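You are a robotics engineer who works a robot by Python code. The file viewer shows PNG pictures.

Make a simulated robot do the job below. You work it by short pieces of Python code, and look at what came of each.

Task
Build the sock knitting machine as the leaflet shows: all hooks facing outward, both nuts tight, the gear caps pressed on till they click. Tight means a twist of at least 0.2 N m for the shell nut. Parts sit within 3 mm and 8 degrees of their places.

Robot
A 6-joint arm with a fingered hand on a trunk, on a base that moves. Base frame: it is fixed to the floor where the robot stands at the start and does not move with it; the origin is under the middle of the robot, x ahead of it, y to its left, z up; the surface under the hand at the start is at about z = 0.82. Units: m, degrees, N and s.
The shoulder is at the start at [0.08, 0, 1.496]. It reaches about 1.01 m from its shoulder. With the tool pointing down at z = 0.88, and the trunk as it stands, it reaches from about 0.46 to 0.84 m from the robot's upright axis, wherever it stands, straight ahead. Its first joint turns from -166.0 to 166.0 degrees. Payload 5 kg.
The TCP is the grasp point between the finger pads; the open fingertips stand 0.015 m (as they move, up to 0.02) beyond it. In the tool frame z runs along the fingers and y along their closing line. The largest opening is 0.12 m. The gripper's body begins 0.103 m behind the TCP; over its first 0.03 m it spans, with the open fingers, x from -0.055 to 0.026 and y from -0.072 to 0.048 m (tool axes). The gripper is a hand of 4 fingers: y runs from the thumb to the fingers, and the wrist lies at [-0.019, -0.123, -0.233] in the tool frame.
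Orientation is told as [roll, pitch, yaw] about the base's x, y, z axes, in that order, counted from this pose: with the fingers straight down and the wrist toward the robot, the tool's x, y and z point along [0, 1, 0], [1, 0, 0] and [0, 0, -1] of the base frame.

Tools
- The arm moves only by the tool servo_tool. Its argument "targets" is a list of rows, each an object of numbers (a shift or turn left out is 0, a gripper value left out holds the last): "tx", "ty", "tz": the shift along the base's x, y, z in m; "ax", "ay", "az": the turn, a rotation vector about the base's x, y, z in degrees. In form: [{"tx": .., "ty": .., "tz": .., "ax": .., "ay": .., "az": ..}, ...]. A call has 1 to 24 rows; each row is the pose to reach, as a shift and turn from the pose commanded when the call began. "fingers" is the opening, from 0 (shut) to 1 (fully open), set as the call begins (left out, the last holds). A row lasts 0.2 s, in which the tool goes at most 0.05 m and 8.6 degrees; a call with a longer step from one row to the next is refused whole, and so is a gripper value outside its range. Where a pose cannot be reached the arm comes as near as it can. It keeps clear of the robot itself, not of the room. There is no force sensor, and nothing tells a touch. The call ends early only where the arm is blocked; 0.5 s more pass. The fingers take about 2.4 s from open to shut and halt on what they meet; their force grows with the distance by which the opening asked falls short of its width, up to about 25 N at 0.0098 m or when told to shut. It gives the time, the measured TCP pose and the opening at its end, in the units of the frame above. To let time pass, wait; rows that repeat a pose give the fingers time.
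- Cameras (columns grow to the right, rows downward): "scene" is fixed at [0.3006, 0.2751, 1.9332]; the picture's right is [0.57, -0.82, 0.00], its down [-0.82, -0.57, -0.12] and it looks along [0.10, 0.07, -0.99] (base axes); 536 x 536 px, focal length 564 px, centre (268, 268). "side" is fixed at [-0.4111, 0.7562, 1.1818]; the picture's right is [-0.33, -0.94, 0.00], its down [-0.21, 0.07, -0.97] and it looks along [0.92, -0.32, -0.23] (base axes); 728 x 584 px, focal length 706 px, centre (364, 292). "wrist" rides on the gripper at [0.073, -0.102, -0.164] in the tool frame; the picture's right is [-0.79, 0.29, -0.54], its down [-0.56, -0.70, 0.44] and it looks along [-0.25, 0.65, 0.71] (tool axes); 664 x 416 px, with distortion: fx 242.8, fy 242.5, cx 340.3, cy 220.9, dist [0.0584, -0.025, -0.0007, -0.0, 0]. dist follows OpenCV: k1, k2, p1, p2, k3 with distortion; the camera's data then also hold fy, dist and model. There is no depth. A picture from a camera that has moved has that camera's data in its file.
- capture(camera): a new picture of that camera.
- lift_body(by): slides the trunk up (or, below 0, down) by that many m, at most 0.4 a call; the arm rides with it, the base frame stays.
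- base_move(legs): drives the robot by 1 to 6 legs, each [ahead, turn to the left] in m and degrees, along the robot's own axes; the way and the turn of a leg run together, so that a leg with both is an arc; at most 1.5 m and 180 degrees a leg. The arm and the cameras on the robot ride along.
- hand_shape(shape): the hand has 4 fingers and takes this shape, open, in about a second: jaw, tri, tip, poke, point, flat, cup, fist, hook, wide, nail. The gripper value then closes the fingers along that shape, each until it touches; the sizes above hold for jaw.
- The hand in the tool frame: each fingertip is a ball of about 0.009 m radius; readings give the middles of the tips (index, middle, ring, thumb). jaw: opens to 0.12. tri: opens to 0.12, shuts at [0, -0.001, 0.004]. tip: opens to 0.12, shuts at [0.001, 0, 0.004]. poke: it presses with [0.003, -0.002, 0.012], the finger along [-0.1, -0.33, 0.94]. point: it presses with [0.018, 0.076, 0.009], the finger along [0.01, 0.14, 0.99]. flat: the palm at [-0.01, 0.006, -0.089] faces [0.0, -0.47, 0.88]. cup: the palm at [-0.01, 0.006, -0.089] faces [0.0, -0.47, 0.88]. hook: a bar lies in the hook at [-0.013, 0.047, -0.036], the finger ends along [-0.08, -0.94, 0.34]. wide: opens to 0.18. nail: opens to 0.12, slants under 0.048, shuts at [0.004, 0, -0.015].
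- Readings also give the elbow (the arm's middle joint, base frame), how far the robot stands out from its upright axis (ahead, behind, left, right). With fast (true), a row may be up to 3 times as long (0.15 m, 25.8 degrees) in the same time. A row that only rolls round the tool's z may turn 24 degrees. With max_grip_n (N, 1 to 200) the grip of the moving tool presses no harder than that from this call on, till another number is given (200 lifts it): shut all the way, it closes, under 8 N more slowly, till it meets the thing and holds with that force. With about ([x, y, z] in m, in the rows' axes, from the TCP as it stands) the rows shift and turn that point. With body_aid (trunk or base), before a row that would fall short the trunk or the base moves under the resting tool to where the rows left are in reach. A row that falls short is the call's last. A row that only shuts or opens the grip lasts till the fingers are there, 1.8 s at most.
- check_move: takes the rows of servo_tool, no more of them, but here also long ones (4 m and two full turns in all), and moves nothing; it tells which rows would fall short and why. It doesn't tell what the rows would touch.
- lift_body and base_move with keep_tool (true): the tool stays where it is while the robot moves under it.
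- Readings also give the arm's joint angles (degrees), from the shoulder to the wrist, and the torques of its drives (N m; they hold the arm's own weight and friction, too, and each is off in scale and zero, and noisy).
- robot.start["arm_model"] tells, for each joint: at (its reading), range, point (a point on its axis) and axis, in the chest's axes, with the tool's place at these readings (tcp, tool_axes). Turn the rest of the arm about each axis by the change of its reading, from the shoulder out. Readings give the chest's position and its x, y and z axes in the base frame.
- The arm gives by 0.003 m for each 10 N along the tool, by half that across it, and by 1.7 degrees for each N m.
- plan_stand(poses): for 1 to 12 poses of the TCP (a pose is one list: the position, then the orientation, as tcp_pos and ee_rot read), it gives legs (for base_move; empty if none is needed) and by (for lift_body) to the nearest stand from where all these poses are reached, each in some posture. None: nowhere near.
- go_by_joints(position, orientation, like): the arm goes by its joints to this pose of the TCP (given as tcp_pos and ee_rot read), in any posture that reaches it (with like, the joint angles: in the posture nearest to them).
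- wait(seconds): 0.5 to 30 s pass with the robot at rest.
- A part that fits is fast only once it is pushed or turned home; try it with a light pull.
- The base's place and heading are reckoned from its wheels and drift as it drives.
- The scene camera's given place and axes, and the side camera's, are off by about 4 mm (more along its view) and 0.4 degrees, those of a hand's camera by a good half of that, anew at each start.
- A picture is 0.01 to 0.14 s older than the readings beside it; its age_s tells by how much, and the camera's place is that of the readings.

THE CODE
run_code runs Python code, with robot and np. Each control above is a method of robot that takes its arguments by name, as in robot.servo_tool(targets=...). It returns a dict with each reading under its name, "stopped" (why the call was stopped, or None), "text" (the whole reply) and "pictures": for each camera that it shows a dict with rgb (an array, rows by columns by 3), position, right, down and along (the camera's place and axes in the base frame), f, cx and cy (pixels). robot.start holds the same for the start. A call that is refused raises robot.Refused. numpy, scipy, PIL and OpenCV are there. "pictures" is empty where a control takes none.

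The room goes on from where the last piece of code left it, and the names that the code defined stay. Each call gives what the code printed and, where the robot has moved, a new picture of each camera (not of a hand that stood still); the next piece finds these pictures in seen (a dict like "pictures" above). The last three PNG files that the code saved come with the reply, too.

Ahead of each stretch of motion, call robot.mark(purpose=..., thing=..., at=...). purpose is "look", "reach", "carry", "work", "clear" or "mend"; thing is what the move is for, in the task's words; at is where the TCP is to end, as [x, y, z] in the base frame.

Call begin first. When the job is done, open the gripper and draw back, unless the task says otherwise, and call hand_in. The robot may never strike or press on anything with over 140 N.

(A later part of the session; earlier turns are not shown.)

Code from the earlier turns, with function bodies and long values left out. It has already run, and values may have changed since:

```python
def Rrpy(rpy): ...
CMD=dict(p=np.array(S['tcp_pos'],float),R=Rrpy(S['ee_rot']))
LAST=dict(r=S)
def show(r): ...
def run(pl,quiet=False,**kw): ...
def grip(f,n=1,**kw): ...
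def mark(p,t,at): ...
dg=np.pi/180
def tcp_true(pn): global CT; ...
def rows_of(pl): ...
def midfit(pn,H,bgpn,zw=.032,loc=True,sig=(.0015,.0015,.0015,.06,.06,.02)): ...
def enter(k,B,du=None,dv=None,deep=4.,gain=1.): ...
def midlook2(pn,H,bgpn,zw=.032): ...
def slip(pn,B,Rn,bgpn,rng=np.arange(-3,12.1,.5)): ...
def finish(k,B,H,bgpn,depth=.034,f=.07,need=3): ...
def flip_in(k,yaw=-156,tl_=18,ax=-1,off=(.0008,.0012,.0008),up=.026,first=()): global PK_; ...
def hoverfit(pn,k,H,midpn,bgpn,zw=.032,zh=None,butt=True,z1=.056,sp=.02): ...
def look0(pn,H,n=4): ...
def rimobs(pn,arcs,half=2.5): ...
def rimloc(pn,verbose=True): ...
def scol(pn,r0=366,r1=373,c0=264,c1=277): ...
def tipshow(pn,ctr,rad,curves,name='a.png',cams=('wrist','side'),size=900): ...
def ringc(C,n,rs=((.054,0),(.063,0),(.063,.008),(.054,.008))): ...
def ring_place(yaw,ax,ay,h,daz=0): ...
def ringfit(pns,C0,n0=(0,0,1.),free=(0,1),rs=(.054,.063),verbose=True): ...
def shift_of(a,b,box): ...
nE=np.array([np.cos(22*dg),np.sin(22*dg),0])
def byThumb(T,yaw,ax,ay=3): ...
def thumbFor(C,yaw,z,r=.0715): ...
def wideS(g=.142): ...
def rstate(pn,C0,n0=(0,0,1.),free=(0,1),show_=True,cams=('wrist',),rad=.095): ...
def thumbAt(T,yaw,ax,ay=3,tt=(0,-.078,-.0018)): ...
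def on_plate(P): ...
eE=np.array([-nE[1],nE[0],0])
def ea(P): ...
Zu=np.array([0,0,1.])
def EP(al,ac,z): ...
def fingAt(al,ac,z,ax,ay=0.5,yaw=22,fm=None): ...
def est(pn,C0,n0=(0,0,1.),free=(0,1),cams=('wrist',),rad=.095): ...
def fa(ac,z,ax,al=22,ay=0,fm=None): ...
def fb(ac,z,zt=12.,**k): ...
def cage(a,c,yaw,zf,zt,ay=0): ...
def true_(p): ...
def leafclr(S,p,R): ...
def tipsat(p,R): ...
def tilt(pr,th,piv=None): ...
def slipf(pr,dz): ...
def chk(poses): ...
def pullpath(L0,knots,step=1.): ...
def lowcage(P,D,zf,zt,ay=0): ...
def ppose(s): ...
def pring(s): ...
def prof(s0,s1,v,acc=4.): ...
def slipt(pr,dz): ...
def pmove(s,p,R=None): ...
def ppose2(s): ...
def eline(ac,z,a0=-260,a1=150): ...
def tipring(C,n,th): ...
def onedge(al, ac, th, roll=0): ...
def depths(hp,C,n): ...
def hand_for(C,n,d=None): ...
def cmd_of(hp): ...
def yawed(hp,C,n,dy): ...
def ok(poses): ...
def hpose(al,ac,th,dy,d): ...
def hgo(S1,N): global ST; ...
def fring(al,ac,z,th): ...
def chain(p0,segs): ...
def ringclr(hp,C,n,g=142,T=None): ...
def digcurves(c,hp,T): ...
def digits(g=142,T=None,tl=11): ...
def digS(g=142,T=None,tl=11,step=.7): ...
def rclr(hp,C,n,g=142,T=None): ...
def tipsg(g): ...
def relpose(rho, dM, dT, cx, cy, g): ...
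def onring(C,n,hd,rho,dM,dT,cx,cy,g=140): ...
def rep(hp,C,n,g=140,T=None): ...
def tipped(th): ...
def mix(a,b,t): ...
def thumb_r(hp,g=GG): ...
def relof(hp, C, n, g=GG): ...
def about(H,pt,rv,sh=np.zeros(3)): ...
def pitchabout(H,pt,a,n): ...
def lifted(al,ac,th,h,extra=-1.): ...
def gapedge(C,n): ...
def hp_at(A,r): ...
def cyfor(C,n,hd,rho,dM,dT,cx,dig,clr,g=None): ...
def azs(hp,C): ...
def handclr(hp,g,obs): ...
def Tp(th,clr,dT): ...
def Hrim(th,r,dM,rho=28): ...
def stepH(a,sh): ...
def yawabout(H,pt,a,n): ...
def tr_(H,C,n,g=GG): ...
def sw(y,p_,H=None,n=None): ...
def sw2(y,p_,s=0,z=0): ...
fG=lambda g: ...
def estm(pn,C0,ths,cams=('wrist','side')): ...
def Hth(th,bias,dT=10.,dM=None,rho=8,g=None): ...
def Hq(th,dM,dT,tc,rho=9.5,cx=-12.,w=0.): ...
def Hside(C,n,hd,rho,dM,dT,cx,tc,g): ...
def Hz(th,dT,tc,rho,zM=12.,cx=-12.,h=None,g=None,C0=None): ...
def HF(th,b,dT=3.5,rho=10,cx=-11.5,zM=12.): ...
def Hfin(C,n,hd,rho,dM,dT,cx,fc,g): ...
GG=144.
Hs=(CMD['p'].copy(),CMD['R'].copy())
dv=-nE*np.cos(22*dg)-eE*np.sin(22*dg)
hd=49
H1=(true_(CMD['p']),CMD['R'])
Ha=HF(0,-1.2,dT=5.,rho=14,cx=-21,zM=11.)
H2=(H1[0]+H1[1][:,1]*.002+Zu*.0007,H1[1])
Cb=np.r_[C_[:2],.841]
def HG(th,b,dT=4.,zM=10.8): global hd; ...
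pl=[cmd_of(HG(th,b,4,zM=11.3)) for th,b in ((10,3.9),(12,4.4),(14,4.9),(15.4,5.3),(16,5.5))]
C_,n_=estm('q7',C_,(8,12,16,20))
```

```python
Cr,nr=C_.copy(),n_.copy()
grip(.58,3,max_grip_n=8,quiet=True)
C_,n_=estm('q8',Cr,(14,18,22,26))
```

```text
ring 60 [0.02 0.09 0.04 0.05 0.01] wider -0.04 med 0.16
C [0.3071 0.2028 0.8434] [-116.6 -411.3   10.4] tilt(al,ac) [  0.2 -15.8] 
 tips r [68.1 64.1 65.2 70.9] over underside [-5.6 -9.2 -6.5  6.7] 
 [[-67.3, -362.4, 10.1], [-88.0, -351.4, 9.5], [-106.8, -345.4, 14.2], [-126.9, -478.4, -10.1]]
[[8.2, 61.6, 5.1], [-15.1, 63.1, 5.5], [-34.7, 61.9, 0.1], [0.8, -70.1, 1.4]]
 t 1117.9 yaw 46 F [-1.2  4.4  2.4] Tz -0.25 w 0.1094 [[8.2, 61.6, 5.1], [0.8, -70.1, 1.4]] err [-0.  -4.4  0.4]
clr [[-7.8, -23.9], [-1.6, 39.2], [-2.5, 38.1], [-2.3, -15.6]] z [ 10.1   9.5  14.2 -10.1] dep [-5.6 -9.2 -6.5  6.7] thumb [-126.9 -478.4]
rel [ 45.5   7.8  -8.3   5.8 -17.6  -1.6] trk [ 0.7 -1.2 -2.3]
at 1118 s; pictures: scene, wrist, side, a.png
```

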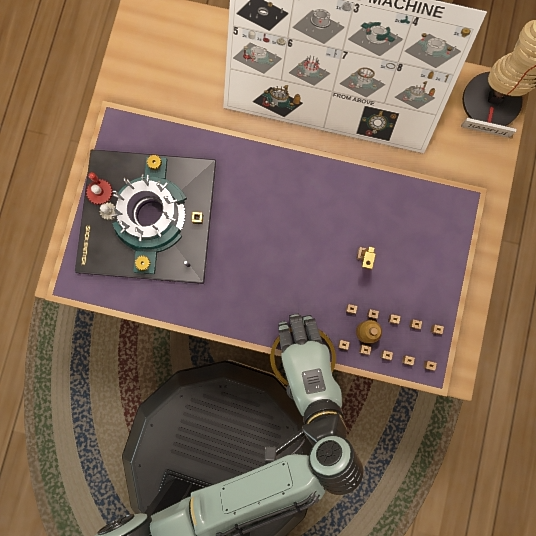

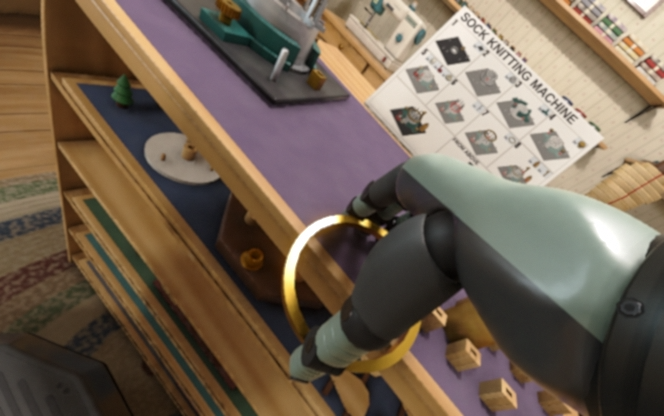

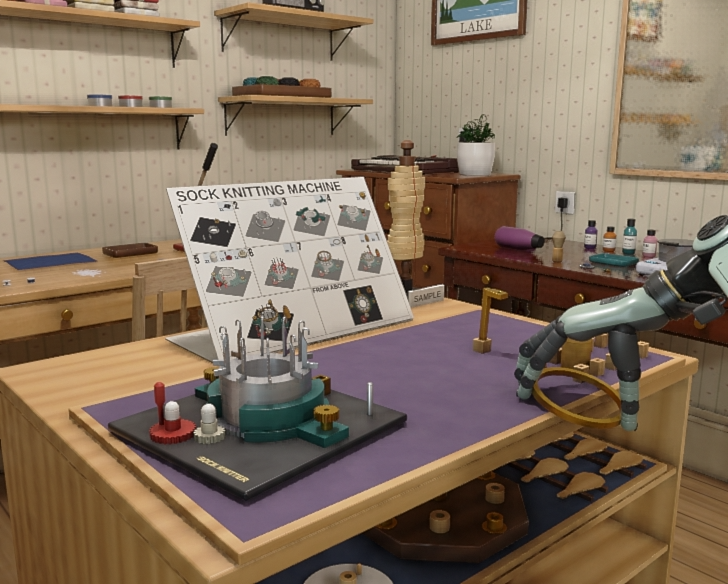

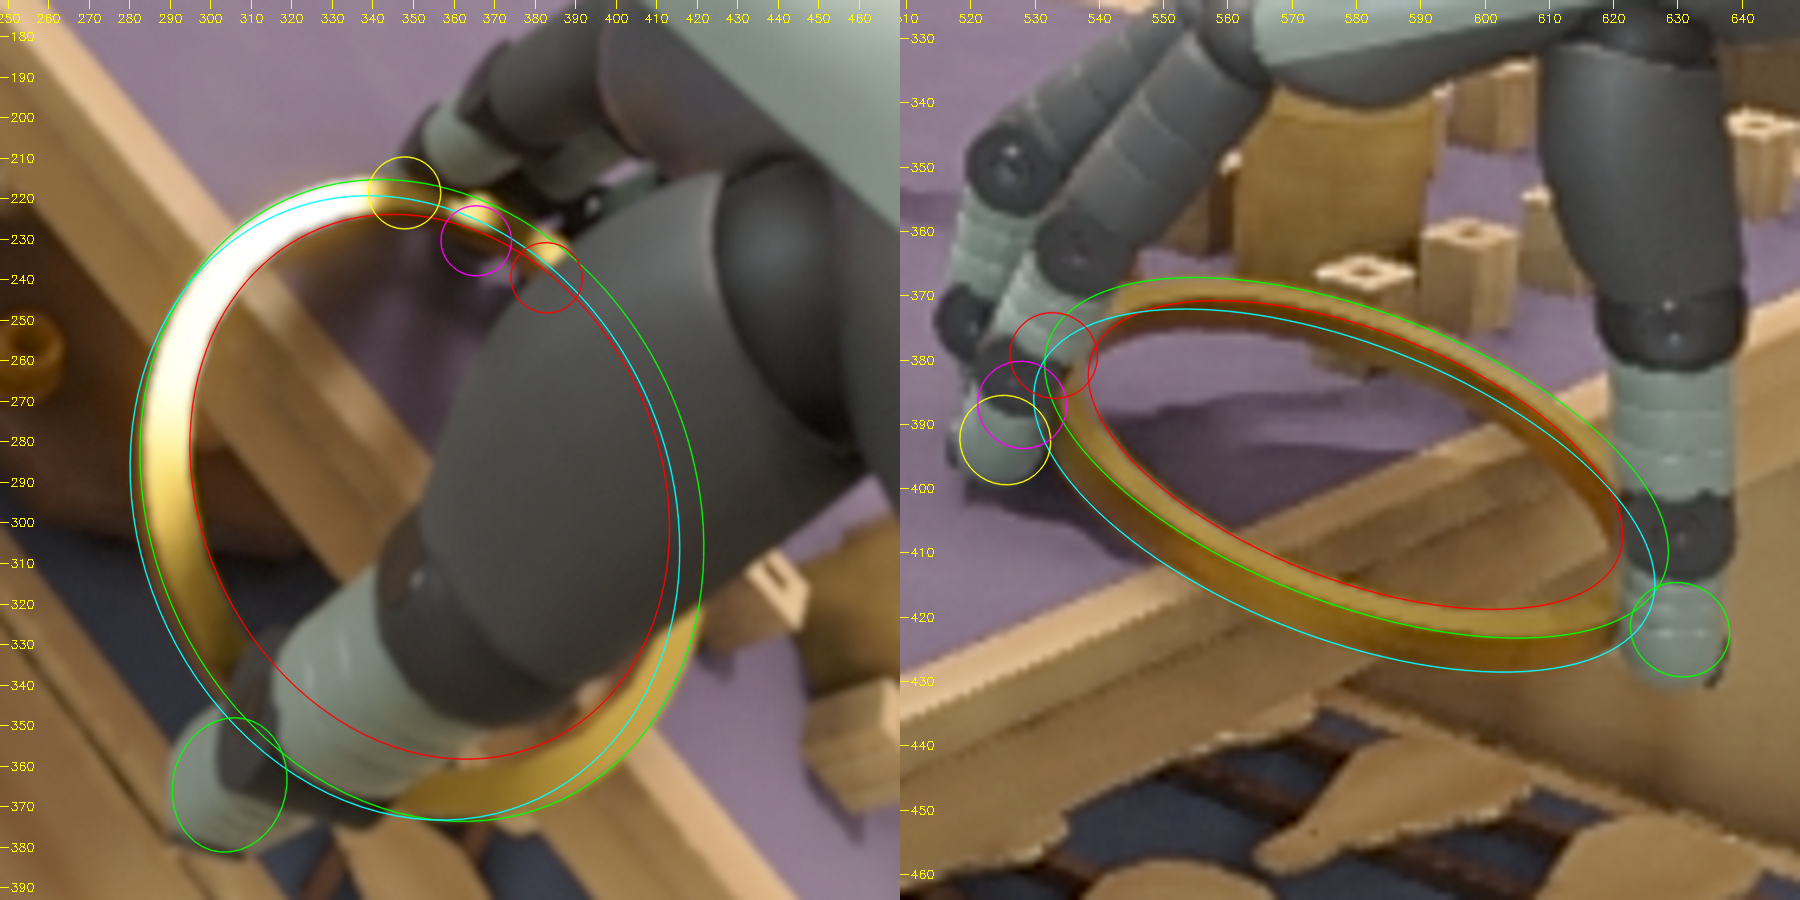

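```python
Cr,nr=C_.copy(),n_.copy();u=np.cross(eE,nr);u*=np.sign(u@nE)
sh=eE*.013+u*.022;H0=(CMD['p'].copy(),CMD['R'].copy());pm=np.array(LAST['r']['fingertips'])[1]
mark('mend','brass ring',CMD['p']+sh)
pl=[]
for t in (.05,.18,.38,.6,.8,.95,1):
    H=pitchabout(H0,pm,-1.6*t,nr);pl.append((H[0]+sh*t,H[1]))
run(pl,quiet=True);GG=134.
C_,n_=estm('q9',Cr+sh,(10,14,18,22))
```

```text
ring 47 [ 7.46 -3.76 -3.4   1.52 -2.8 ] wider -0.08 med 0.13
C [0.3038 0.2048 0.845 ] [-113.5 -413.5   12. ] tilt(al,ac) [  0.1 -16.1] 
 tips r [67.5 64.9 67.1 69.6] over underside [ -9.2 -12.6  -9.4   3.7] 
 [[-66.6, -362.2, 9.0], [-87.2, -350.8, 8.9], [-107.4, -344.5, 14.0], [-126.5, -478.0, -11.2]]
[[8.2, 61.6, 5.1], [-15.3, 63.5, 5.1], [-36.1, 62.0, -0.9], [0.8, -70.1, 1.4]]
 t 1118.5 yaw 46 F [-1.3  5.1  2.1] Tz -0.07 w 0.1126 [[8.2, 61.6, 5.1], [0.8, -70.1, 1.4]] err [ -2.9 -29.2  -1.3]
clr [[-8.8, -0.0], [1.2, 39.0], [0.9, 36.6], [-4.5, -18.5]] z [  9.    8.9  14.  -11.2] dep [ -9.2 -12.6  -9.4   3.7] thumb [-126.5 -478. ]
rel [ 45.7   8.  -11.7   2.5 -14.6  -2.2] trk [ -1.9 -26.1  -1.4]
at 1119 s; pictures: scene, wrist, side, a.png
```

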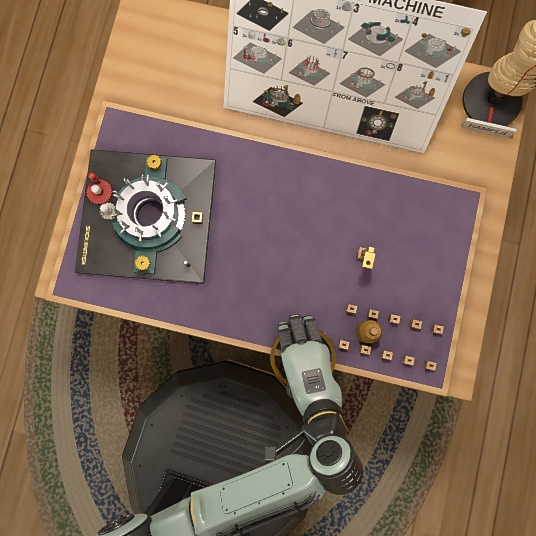

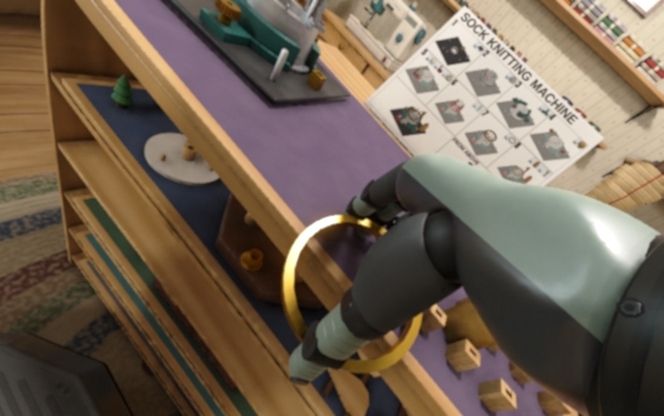

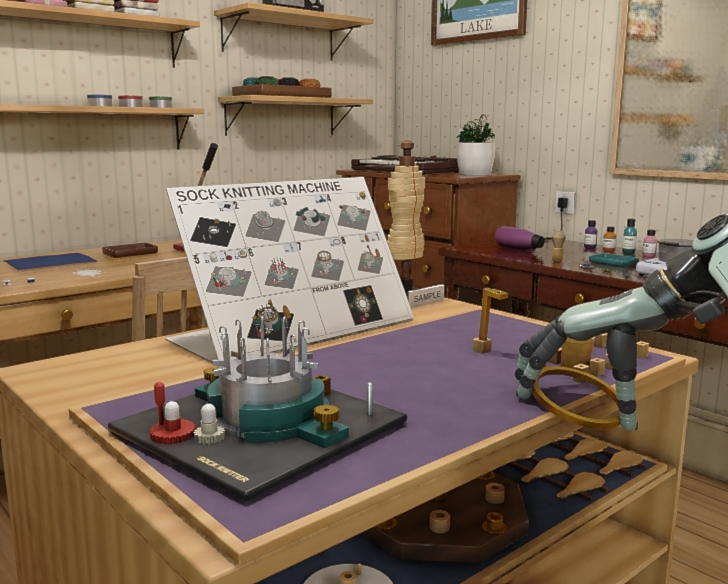

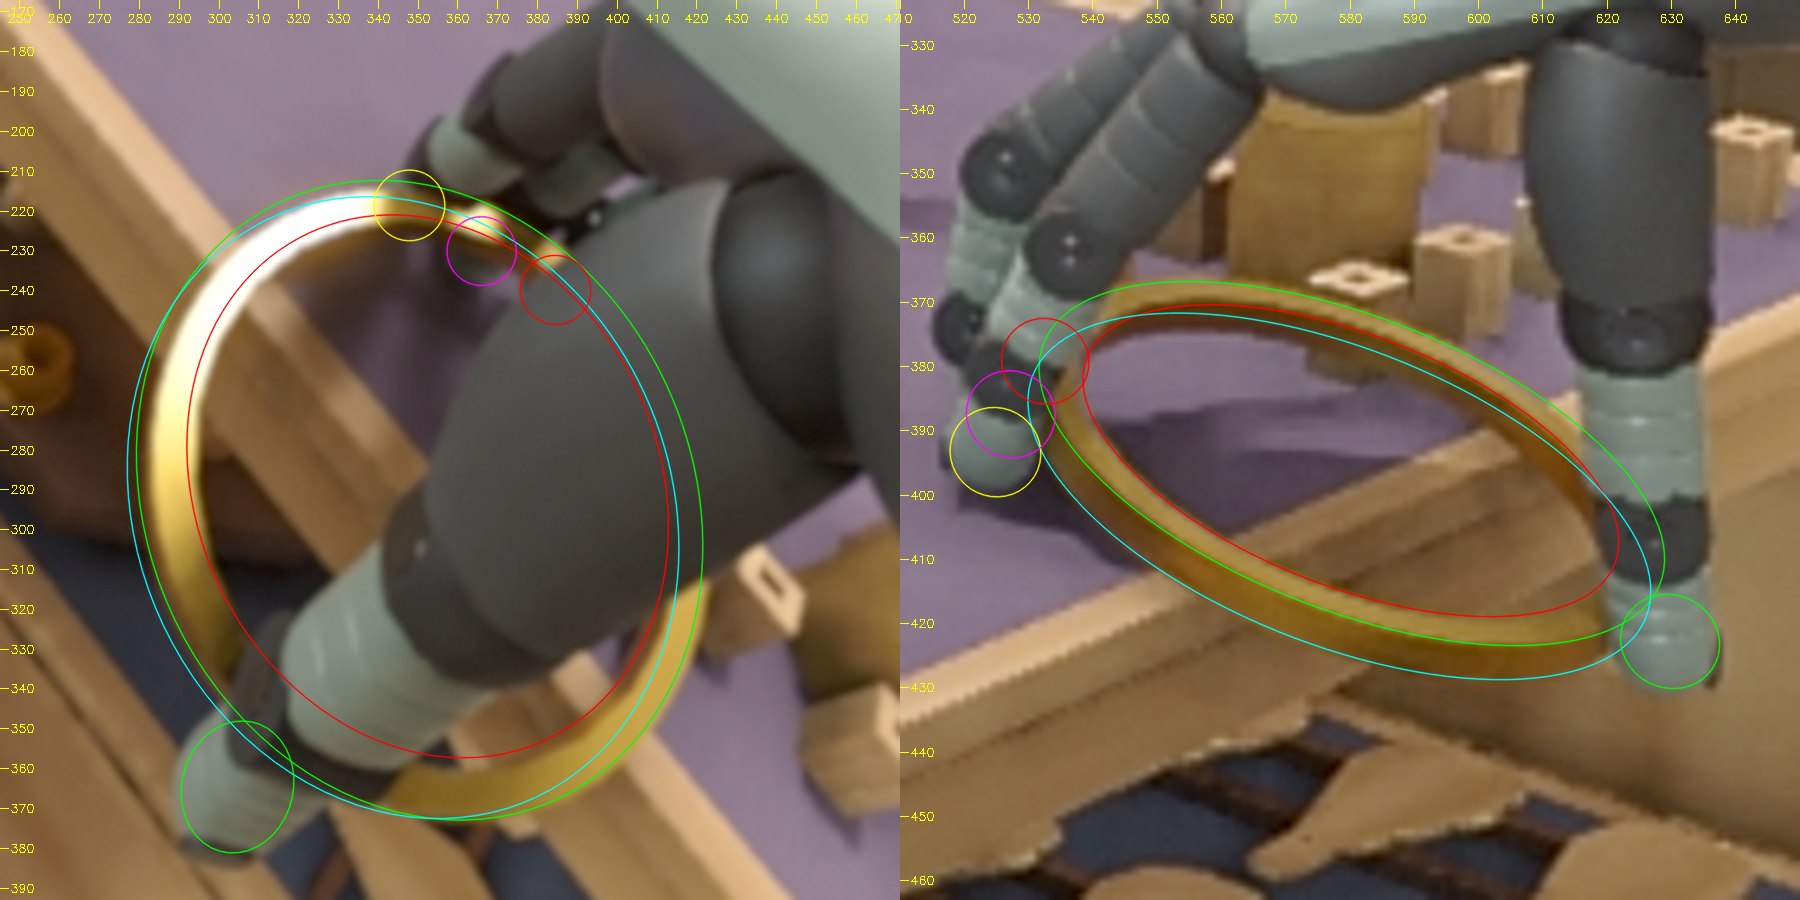

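```python
r=LAST['r'];CMD['R']=Rrpy(r['ee_rot']);CMD['p']=np.array(r['tcp_pos'])-CMD['R']@np.array([-.4,-2.2,.4])*1e-3
C_,n_=est('q9b',Cr,nr,free=(0,1,2,3,4),cams=('wrist','side'));Cr,nr=C_.copy(),n_.copy()
Ht=tcp_true('q9b');rep(Ht,Cr,nr,GG,r['fingertips'])
H0=(CMD['p'].copy(),CMD['R'].copy());cc=(Cr-nr*.004-Ht[0])@Ht[1];print('ring centre in tool',np.round(cc*1e3,1))
u=np.cross(eE,nr);u*=np.sign(u@nE);sh=eE*.013+u*.022
def mv(y,p_,t,z=0):
    H=pitchabout(yawabout(H0,cc,y,nr),pm,p_,nr);return H[0]+sh*t+Zu*z*1e-3,H[1]
for y,p_,t in ((0,0,0),(0,0,.2),(0,0,1),(0,-1.6,0),(3,0,0),(3,-1.6,1),(6,-1.6,1),(10,-1.6,1),(6,-8,1),(10,-8,1),(15,-8,1),(20,-8,1)):
    print(y,p_,t,[l for l in robot.check_move(targets=rows_of([mv(y,p_,t)]))['text'].split('\n') if 'reach' in l][0][:160])
```

```text
ring 60 [-0.57  0.25  0.28  0.56 -1.12] wider -0.27 med 0.14
C [0.3065 0.2031 0.8437] [-116.1 -411.7   10.7] tilt(al,ac) [  0.1 -17. ] 
 tips r [68.2 64.5 65.8 70.5] over underside [ -8.2 -11.8  -8.7   6.6] 
 [[-66.6, -362.2, 9.0], [-87.2, -350.8, 8.9], [-107.4, -344.5, 14.0], [-126.5, -478.0, -11.2]]
[[8.2, 61.6, 5.1], [-15.3, 63.5, 5.1], [-36.1, 62.0, -0.9], [0.8, -70.1, 1.4]]
 t 1118.5 yaw 46 F [-1.2  5.2  1.9] Tz -0.07 w 0.1126 [[8.2, 61.6, 5.1], [0.8, -70.1, 1.4]] err [-0.4 -2.2  0.4]
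clr [[-8.3, -0.0], [0.4, 36.6], [-0.5, 38.1], [-2.8, -21.7]] z [  9.    8.9  14.  -11.2] dep [ -8.2 -11.8  -8.7   6.6] thumb [-126.5 -478. ]
ring centre in tool [-17.1  -2.1  -5. ]
0 0 0 every row is in reach
0 0 0.2 would fall short: row 1 (row 1: the arm would meet the robot's body; short by 0.005 m and 0.0 degrees; the last pose is in reach with the trunk moved by -0.05 m
0 0 1 would fall short: row 1 (row 1: the arm would meet the robot's body; short by 0.026 m and 0.0 degrees; the last pose is in reach with the trunk moved by -0.1 m;
0 -1.6 0 every row is in reach
3 0 0 every row is in reach
3 -1.6 1 would fall short: row 1 (row 1: the arm would meet the robot's body; short by 0.024 m and 3.0 degrees; the last pose is in reach with the trunk moved by -0.05 m
6 -1.6 1 every row is in reach
10 -1.6 1 every row is in reach
6 -8 1 every row is in reach
10 -8 1 every row is in reach
15 -8 1 every row is in reach
20 -8 1 every row is in reach
at 1119 s; pictures: scene, wrist, side, a.png
```

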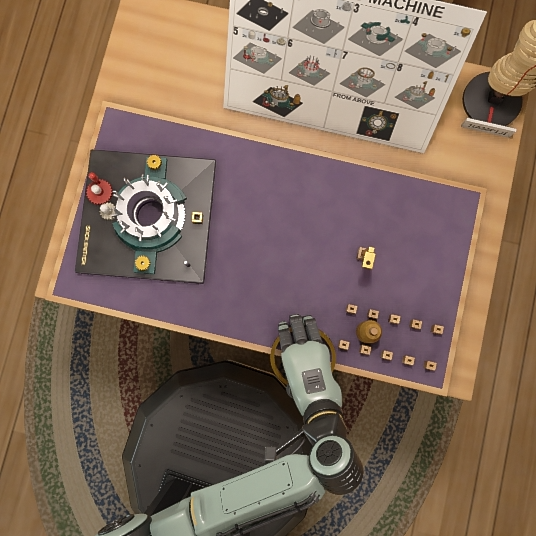

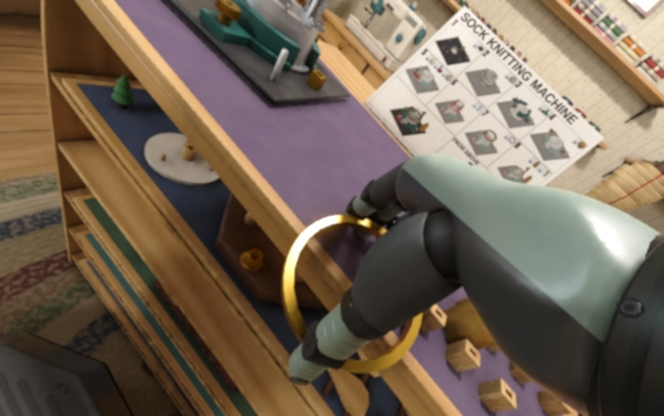

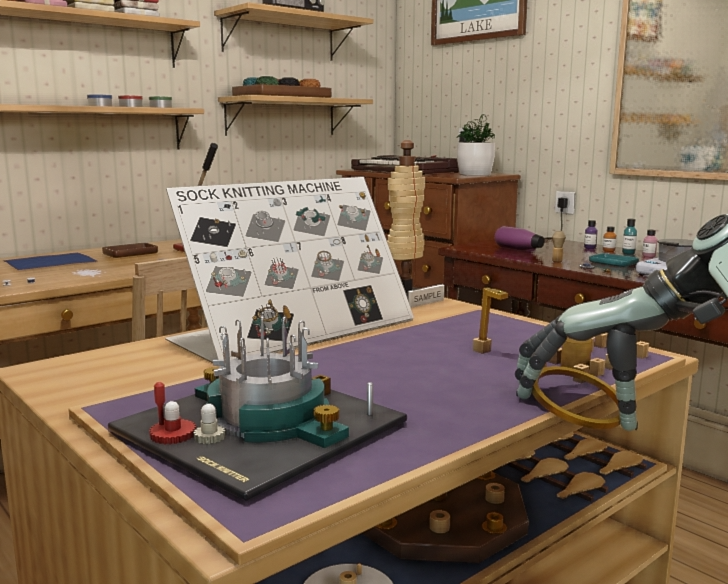

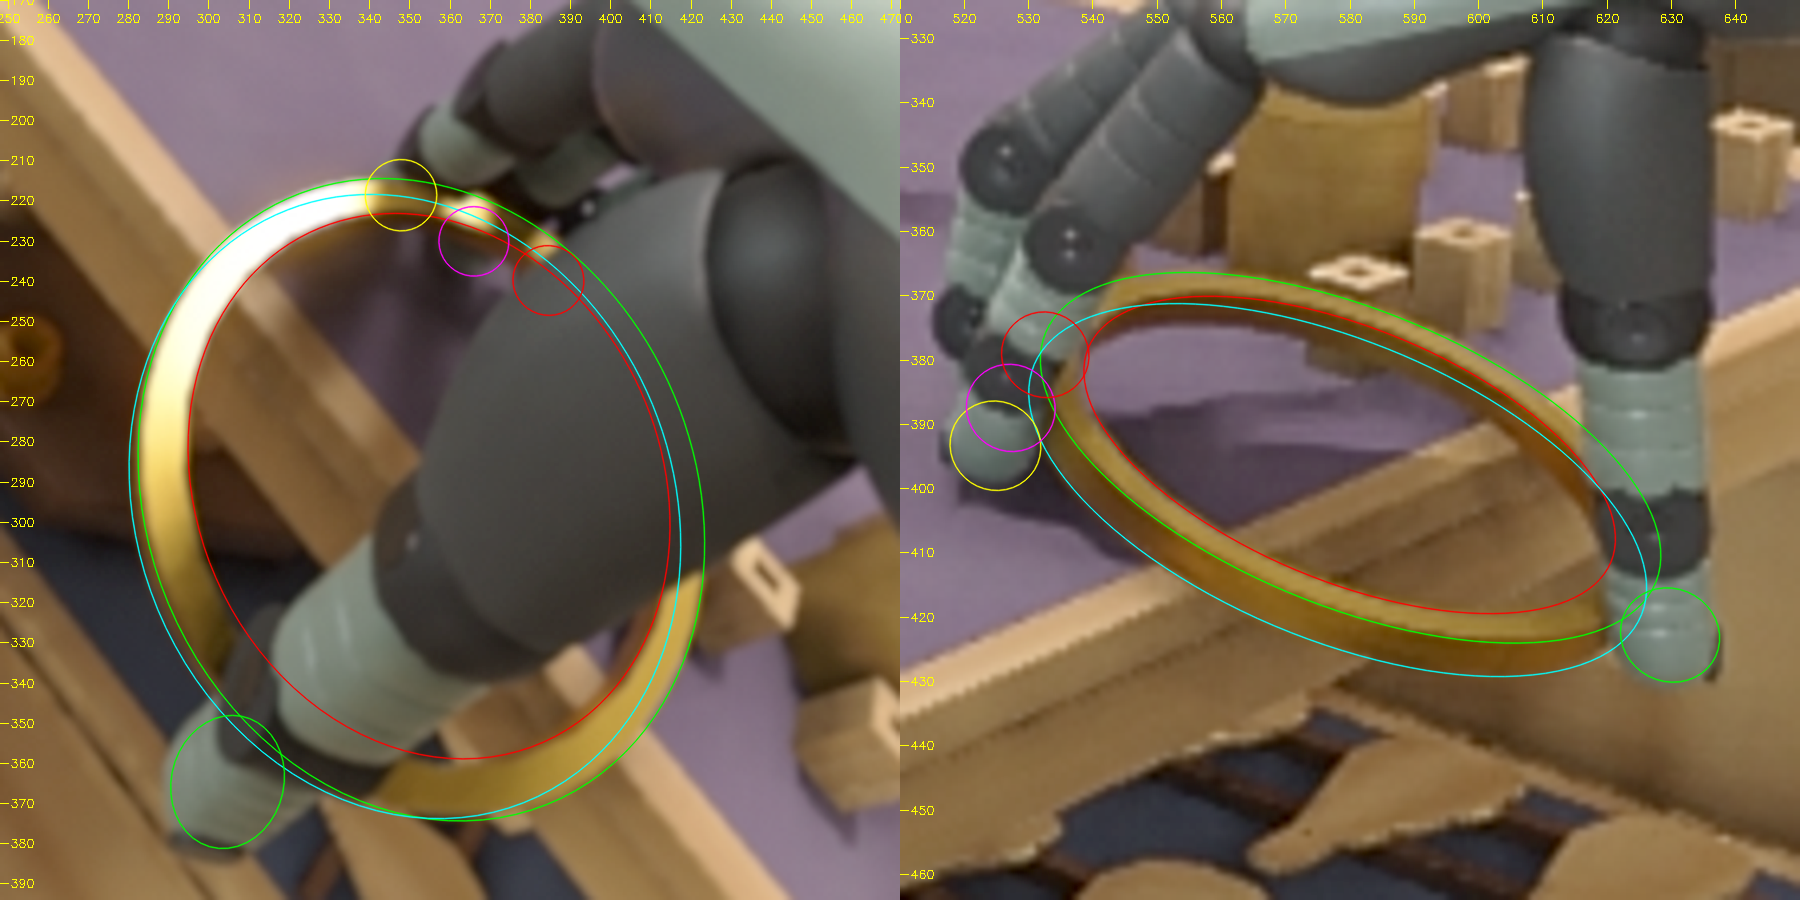

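```python
def run(pl,quiet=False,**kw):
    for i in range(0,len(pl),24):
        c=pl[i:i+24]
        r=robot.servo_tool(targets=rows_of(c),**kw); LAST['r']=r
        CMD['p']=np.array(c[-1][0]);CMD['R']=np.array(c[-1][1]); kw.pop('fingers',None)
        if r['stopped'] or 'out of reach' in r['text']:
            print('STOPPED',r['text']); CMD['R']=Rrpy(r['ee_rot']);CMD['p']=np.array(r['tcp_pos'])-CMD['R']@np.array([-.4,-1.7,.4])*1e-3; raise RuntimeError('stopped')
    if not quiet: show(r)
    return r
def ok(poses): return [l for l in robot.check_move(targets=rows_of(poses))['text'].split('\n') if 'reach' in l or 'short' in l][0][:160]
sh=eE*.016+u*.030
pl=[mv(y,p_,t,z) for y,p_,t,z in ((1,0,.02,.2),(2.8,-.1,.1,.3),(4.6,-.2,.22,.2),(6,-.3,.36,0),(6.8,-.4,.46,0),(7,-.4,.5,0))]
s=ok(pl);print(s)
if 'every' in s:
    run(pl,quiet=True)
    C_,n_=estm('r0',Cr+sh*.5,(12,15,18,21))
```

```text
every row is in reach
ring 60 [ 0.52 -0.46 -0.39 -0.16  0.59] wider -0.13 med 0.15
C [0.3196 0.2139 0.8477] [-111.  -395.5   14.7] tilt(al,ac) [  0.1 -16.9] 
 tips r [68.4 63.7 62.9 71.6] over underside [ -7.2 -10.6  -8.6   6.2] 
 [[-54.4, -354.4, 11.4], [-73.6, -340.8, 12.1], [-91.6, -333.4, 16.5], [-127.3, -461.6, -7.7]]
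[[8.2, 61.6, 5.1], [-15.3, 63.5, 5.1], [-34.6, 61.3, 0.6], [0.9, -69.2, 1.9]]
 t 1120.0 yaw 53 F [-1.1  6.3  4.3] Tz -0.02 w 0.1153 [[8.2, 61.6, 5.1], [0.9, -69.2, 1.9]] err [-0.8 -0.2 -0.9]
clr [[-7.9, -7.2], [-1.1, 38.5], [-3.0, 33.5], [-1.8, -20.8]] z [11.4 12.1 16.5 -7.7] dep [ -7.2 -10.6  -8.6   6.2] thumb [-127.3 -461.6]
rel [ 52.7   7.8  -9.6   5.5 -20.4  -0.8] trk [ 0.   0.  -0.8]
at 1120 s; pictures: scene, wrist, side, a.png
```

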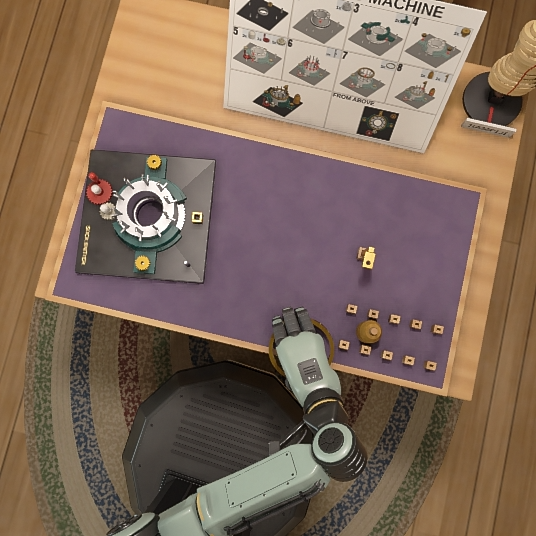

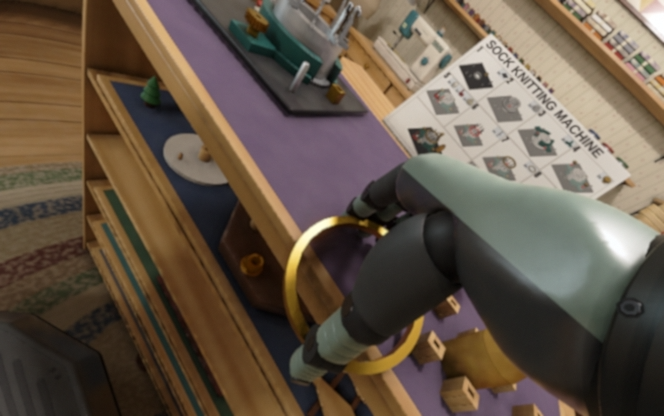

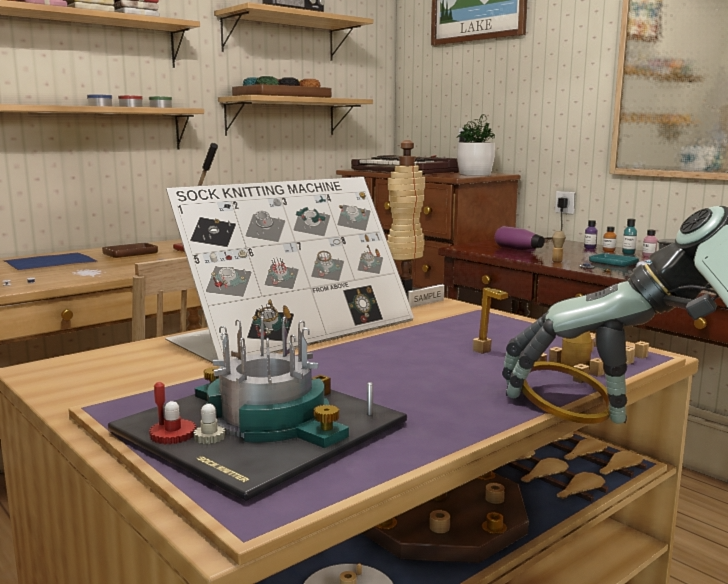

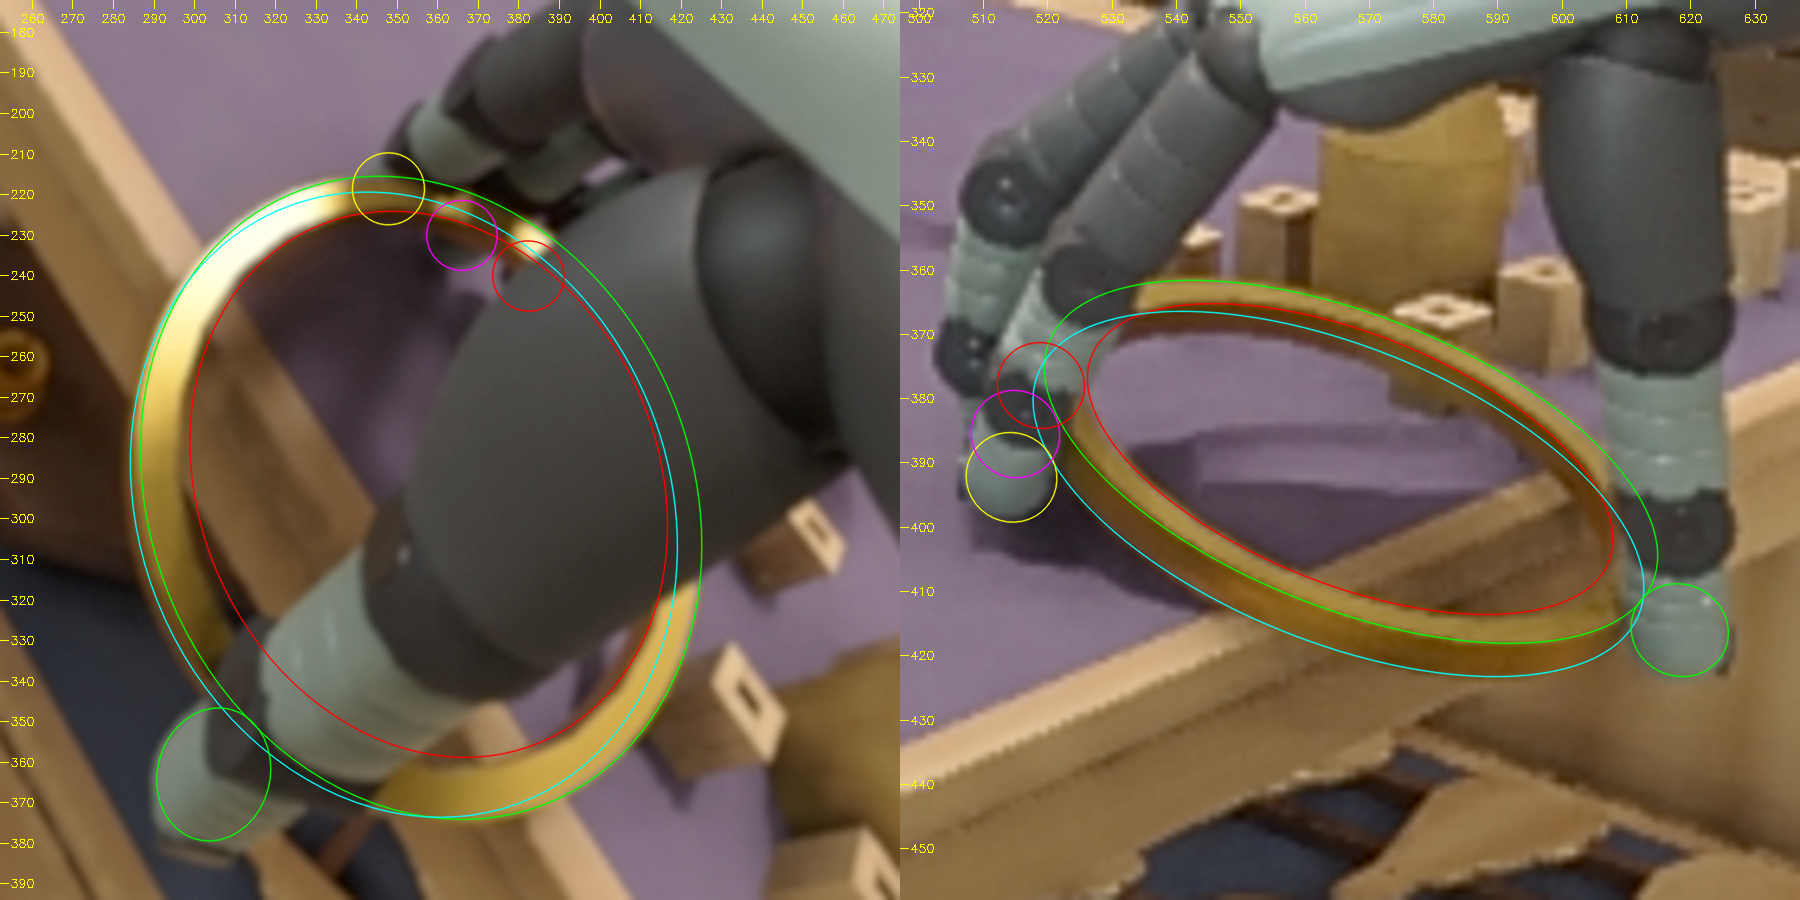

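```python
Cr,nr=C_.copy(),n_.copy();H0=(CMD['p'].copy(),CMD['R'].copy());Ht=tcp_true('r0');cc=(Cr-nr*.004-Ht[0])@Ht[1]
u=np.cross(eE,nr);u*=np.sign(u@nE);sh=eE*.0015+u*.013;pm=np.array(LAST['r']['fingertips'])[1]
pl=[mv(y,p_,t) for y,p_,t in ((.2,0,.12),(.6,-.1,.4),(1,-.3,.7),(1.3,-.8,.92),(1.5,-1.6,1),(1.5,-2.5,1),(1.5,-3,1))]
s=ok(pl);print(s)
if 'every' in s:
    run(pl,quiet=True)
    C_,n_=estm('r1',Cr+sh,(12,15,18,21))
```

```text
every row is in reach
ring 78 [-0.59 -0.46 -0.28  0.12 -0.2 ] wider 0.07 med 0.17
C [0.3266 0.2186 0.8513] [-109.3 -387.3   18.3] tilt(al,ac) [  0.4 -18.4] 
 tips r [69.6 65.7 64.1 74. ] over underside [ -6.9 -10.8  -9.1   3.5] 
 [[-52.3, -344.8, 16.6], [-71.1, -330.6, 17.5], [-91.5, -323.5, 21.9], [-128.9, -453.5, -8.8]]
[[8.2, 61.6, 5.1], [-15.3, 63.5, 5.1], [-36.4, 59.5, 0.2], [2.2, -73.7, 2.5]]
 t 1121.9 yaw 55 F [-4.4  9.   8.7] Tz 0.08 w 0.115 [[8.2, 61.6, 5.1], [2.2, -73.7, 2.5]] err [ 1.2 -1.8 -2. ]
clr [[-7.1, -10.5], [0.6, 35.8], [-1.9, 37.4], [-0.3, -17.1]] z [16.6 17.5 21.9 -8.8] dep [ -6.9 -10.8  -9.1   3.5] thumb [-128.9 -453.5]
rel [ 53.8   9.2  -9.7   2.9 -18.5  -2.7] trk [ 0.7 -0.7 -3.6]
at 1122 s; pictures: scene, wrist, side, a.png
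```

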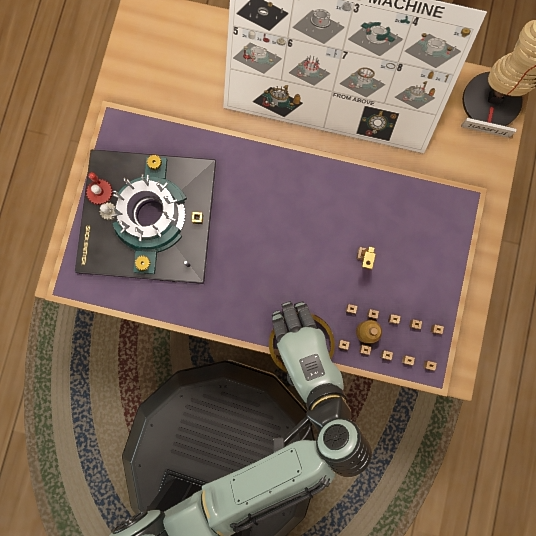

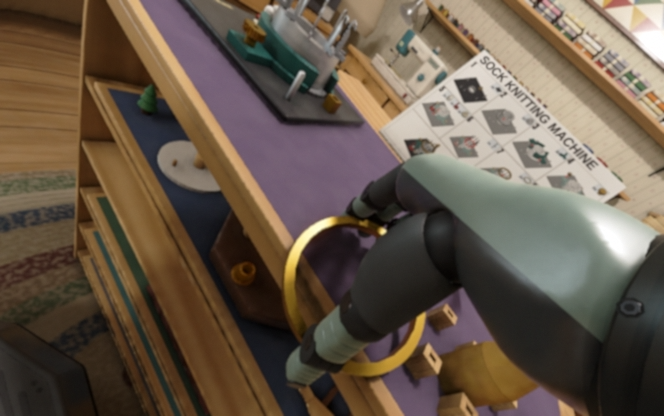

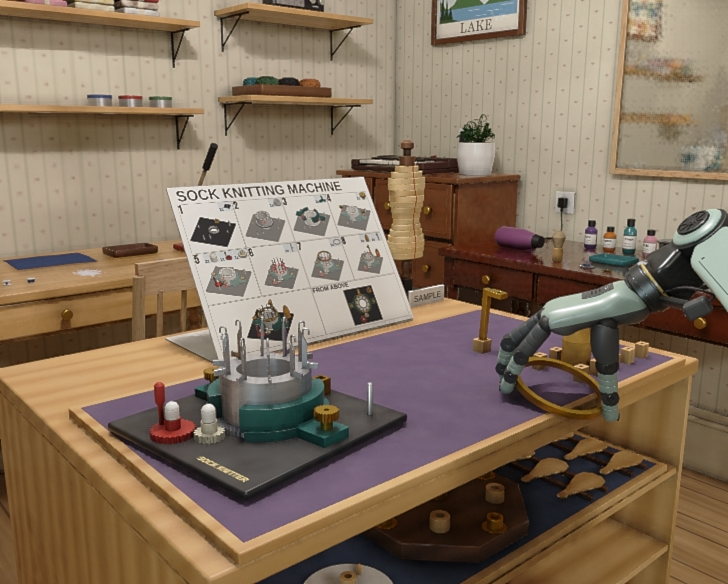

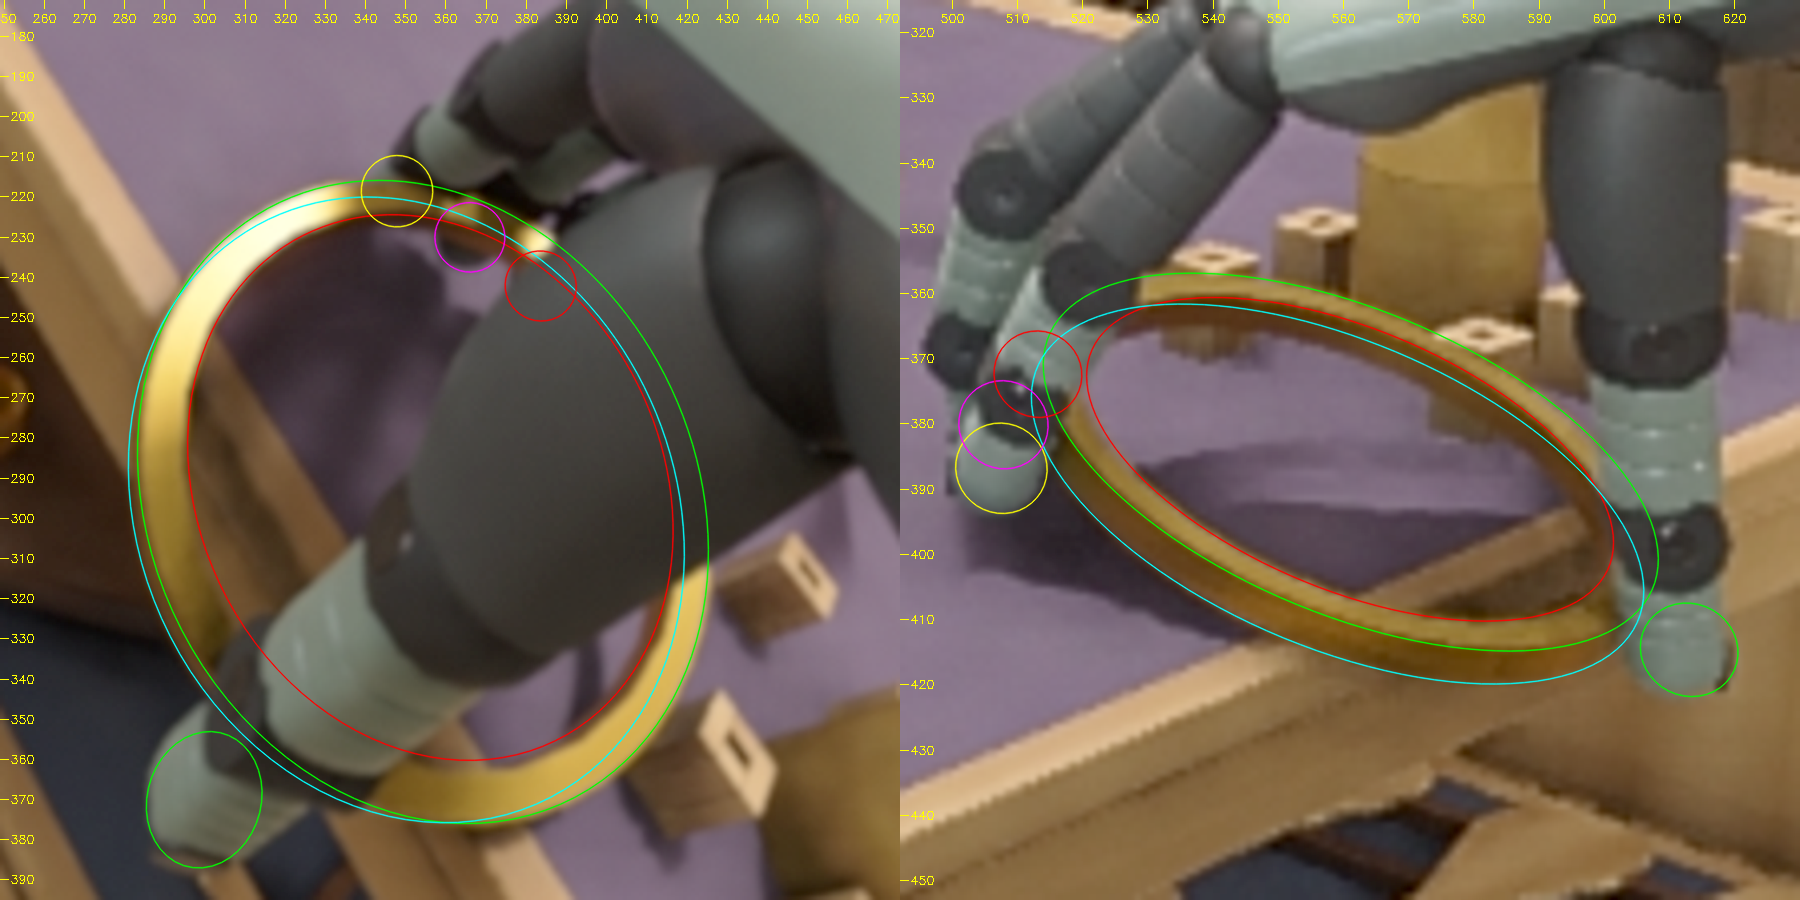

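```python
Cr,nr=C_.copy(),n_.copy();H0=(CMD['p'].copy(),CMD['R'].copy());Ht=tcp_true('r1');cc=(Cr-nr*.004-Ht[0])@Ht[1]
yv=H0[1][:,1]-nr*(H0[1][:,1]@nr);yv/=np.linalg.norm(yv);sh=-yv*.003
pl=[mv(0,p_,t) for p_,t in ((0,.4),(-.3,.85),(-1,1),(-1.8,1),(-2.3,1),(-2.5,1))]
s=ok(pl);print(s)
if 'every' in s:
    run(pl,quiet=True)
    C_,n_=estm('r2',Cr,(12,15,18,21))
```

```text
every row is in reach
ring 72 [ 0.17  0.12  0.27  0.02 -0.56] wider 0.08 med 0.15
C [0.3254 0.2193 0.8516] [-108.2 -388.1   18.6] tilt(al,ac) [  0.1 -18. ] 
 tips r [70.1 64.1 63.3 73.4] over underside [ -7.8 -11.1  -9.2  -2.8] 
 [[-51.0, -344.7, 16.2], [-70.9, -332.6, 16.8], [-89.8, -325.2, 21.2], [-128.8, -451.6, -13.8]]
[[8.0, 64.0, 5.4], [-15.3, 63.5, 5.1], [-35.3, 60.7, 0.2], [0.7, -71.3, 1.6]]
 t 1123.3 yaw 55 F [-6.9  3.   9.2] Tz 0.13 w 0.1168 [[8.0, 64.0, 5.4], [0.7, -71.3, 1.6]] err [-0.8 -0.3 -2.5]
clr [[-7.8, -22.7], [-1.0, 34.6], [-2.8, 29.9], [-2.2, -15.4]] z [ 16.2  16.8  21.2 -13.8] dep [ -7.8 -11.1  -9.2  -2.8] thumb [-128.8 -451.6]
rel [ 53.8   8.8  -9.9  -3.6 -18.6  -0.6] trk [ 2.2  0.8 -3.4]
at 1123 s; pictures: scene, wrist, side, a.png
```

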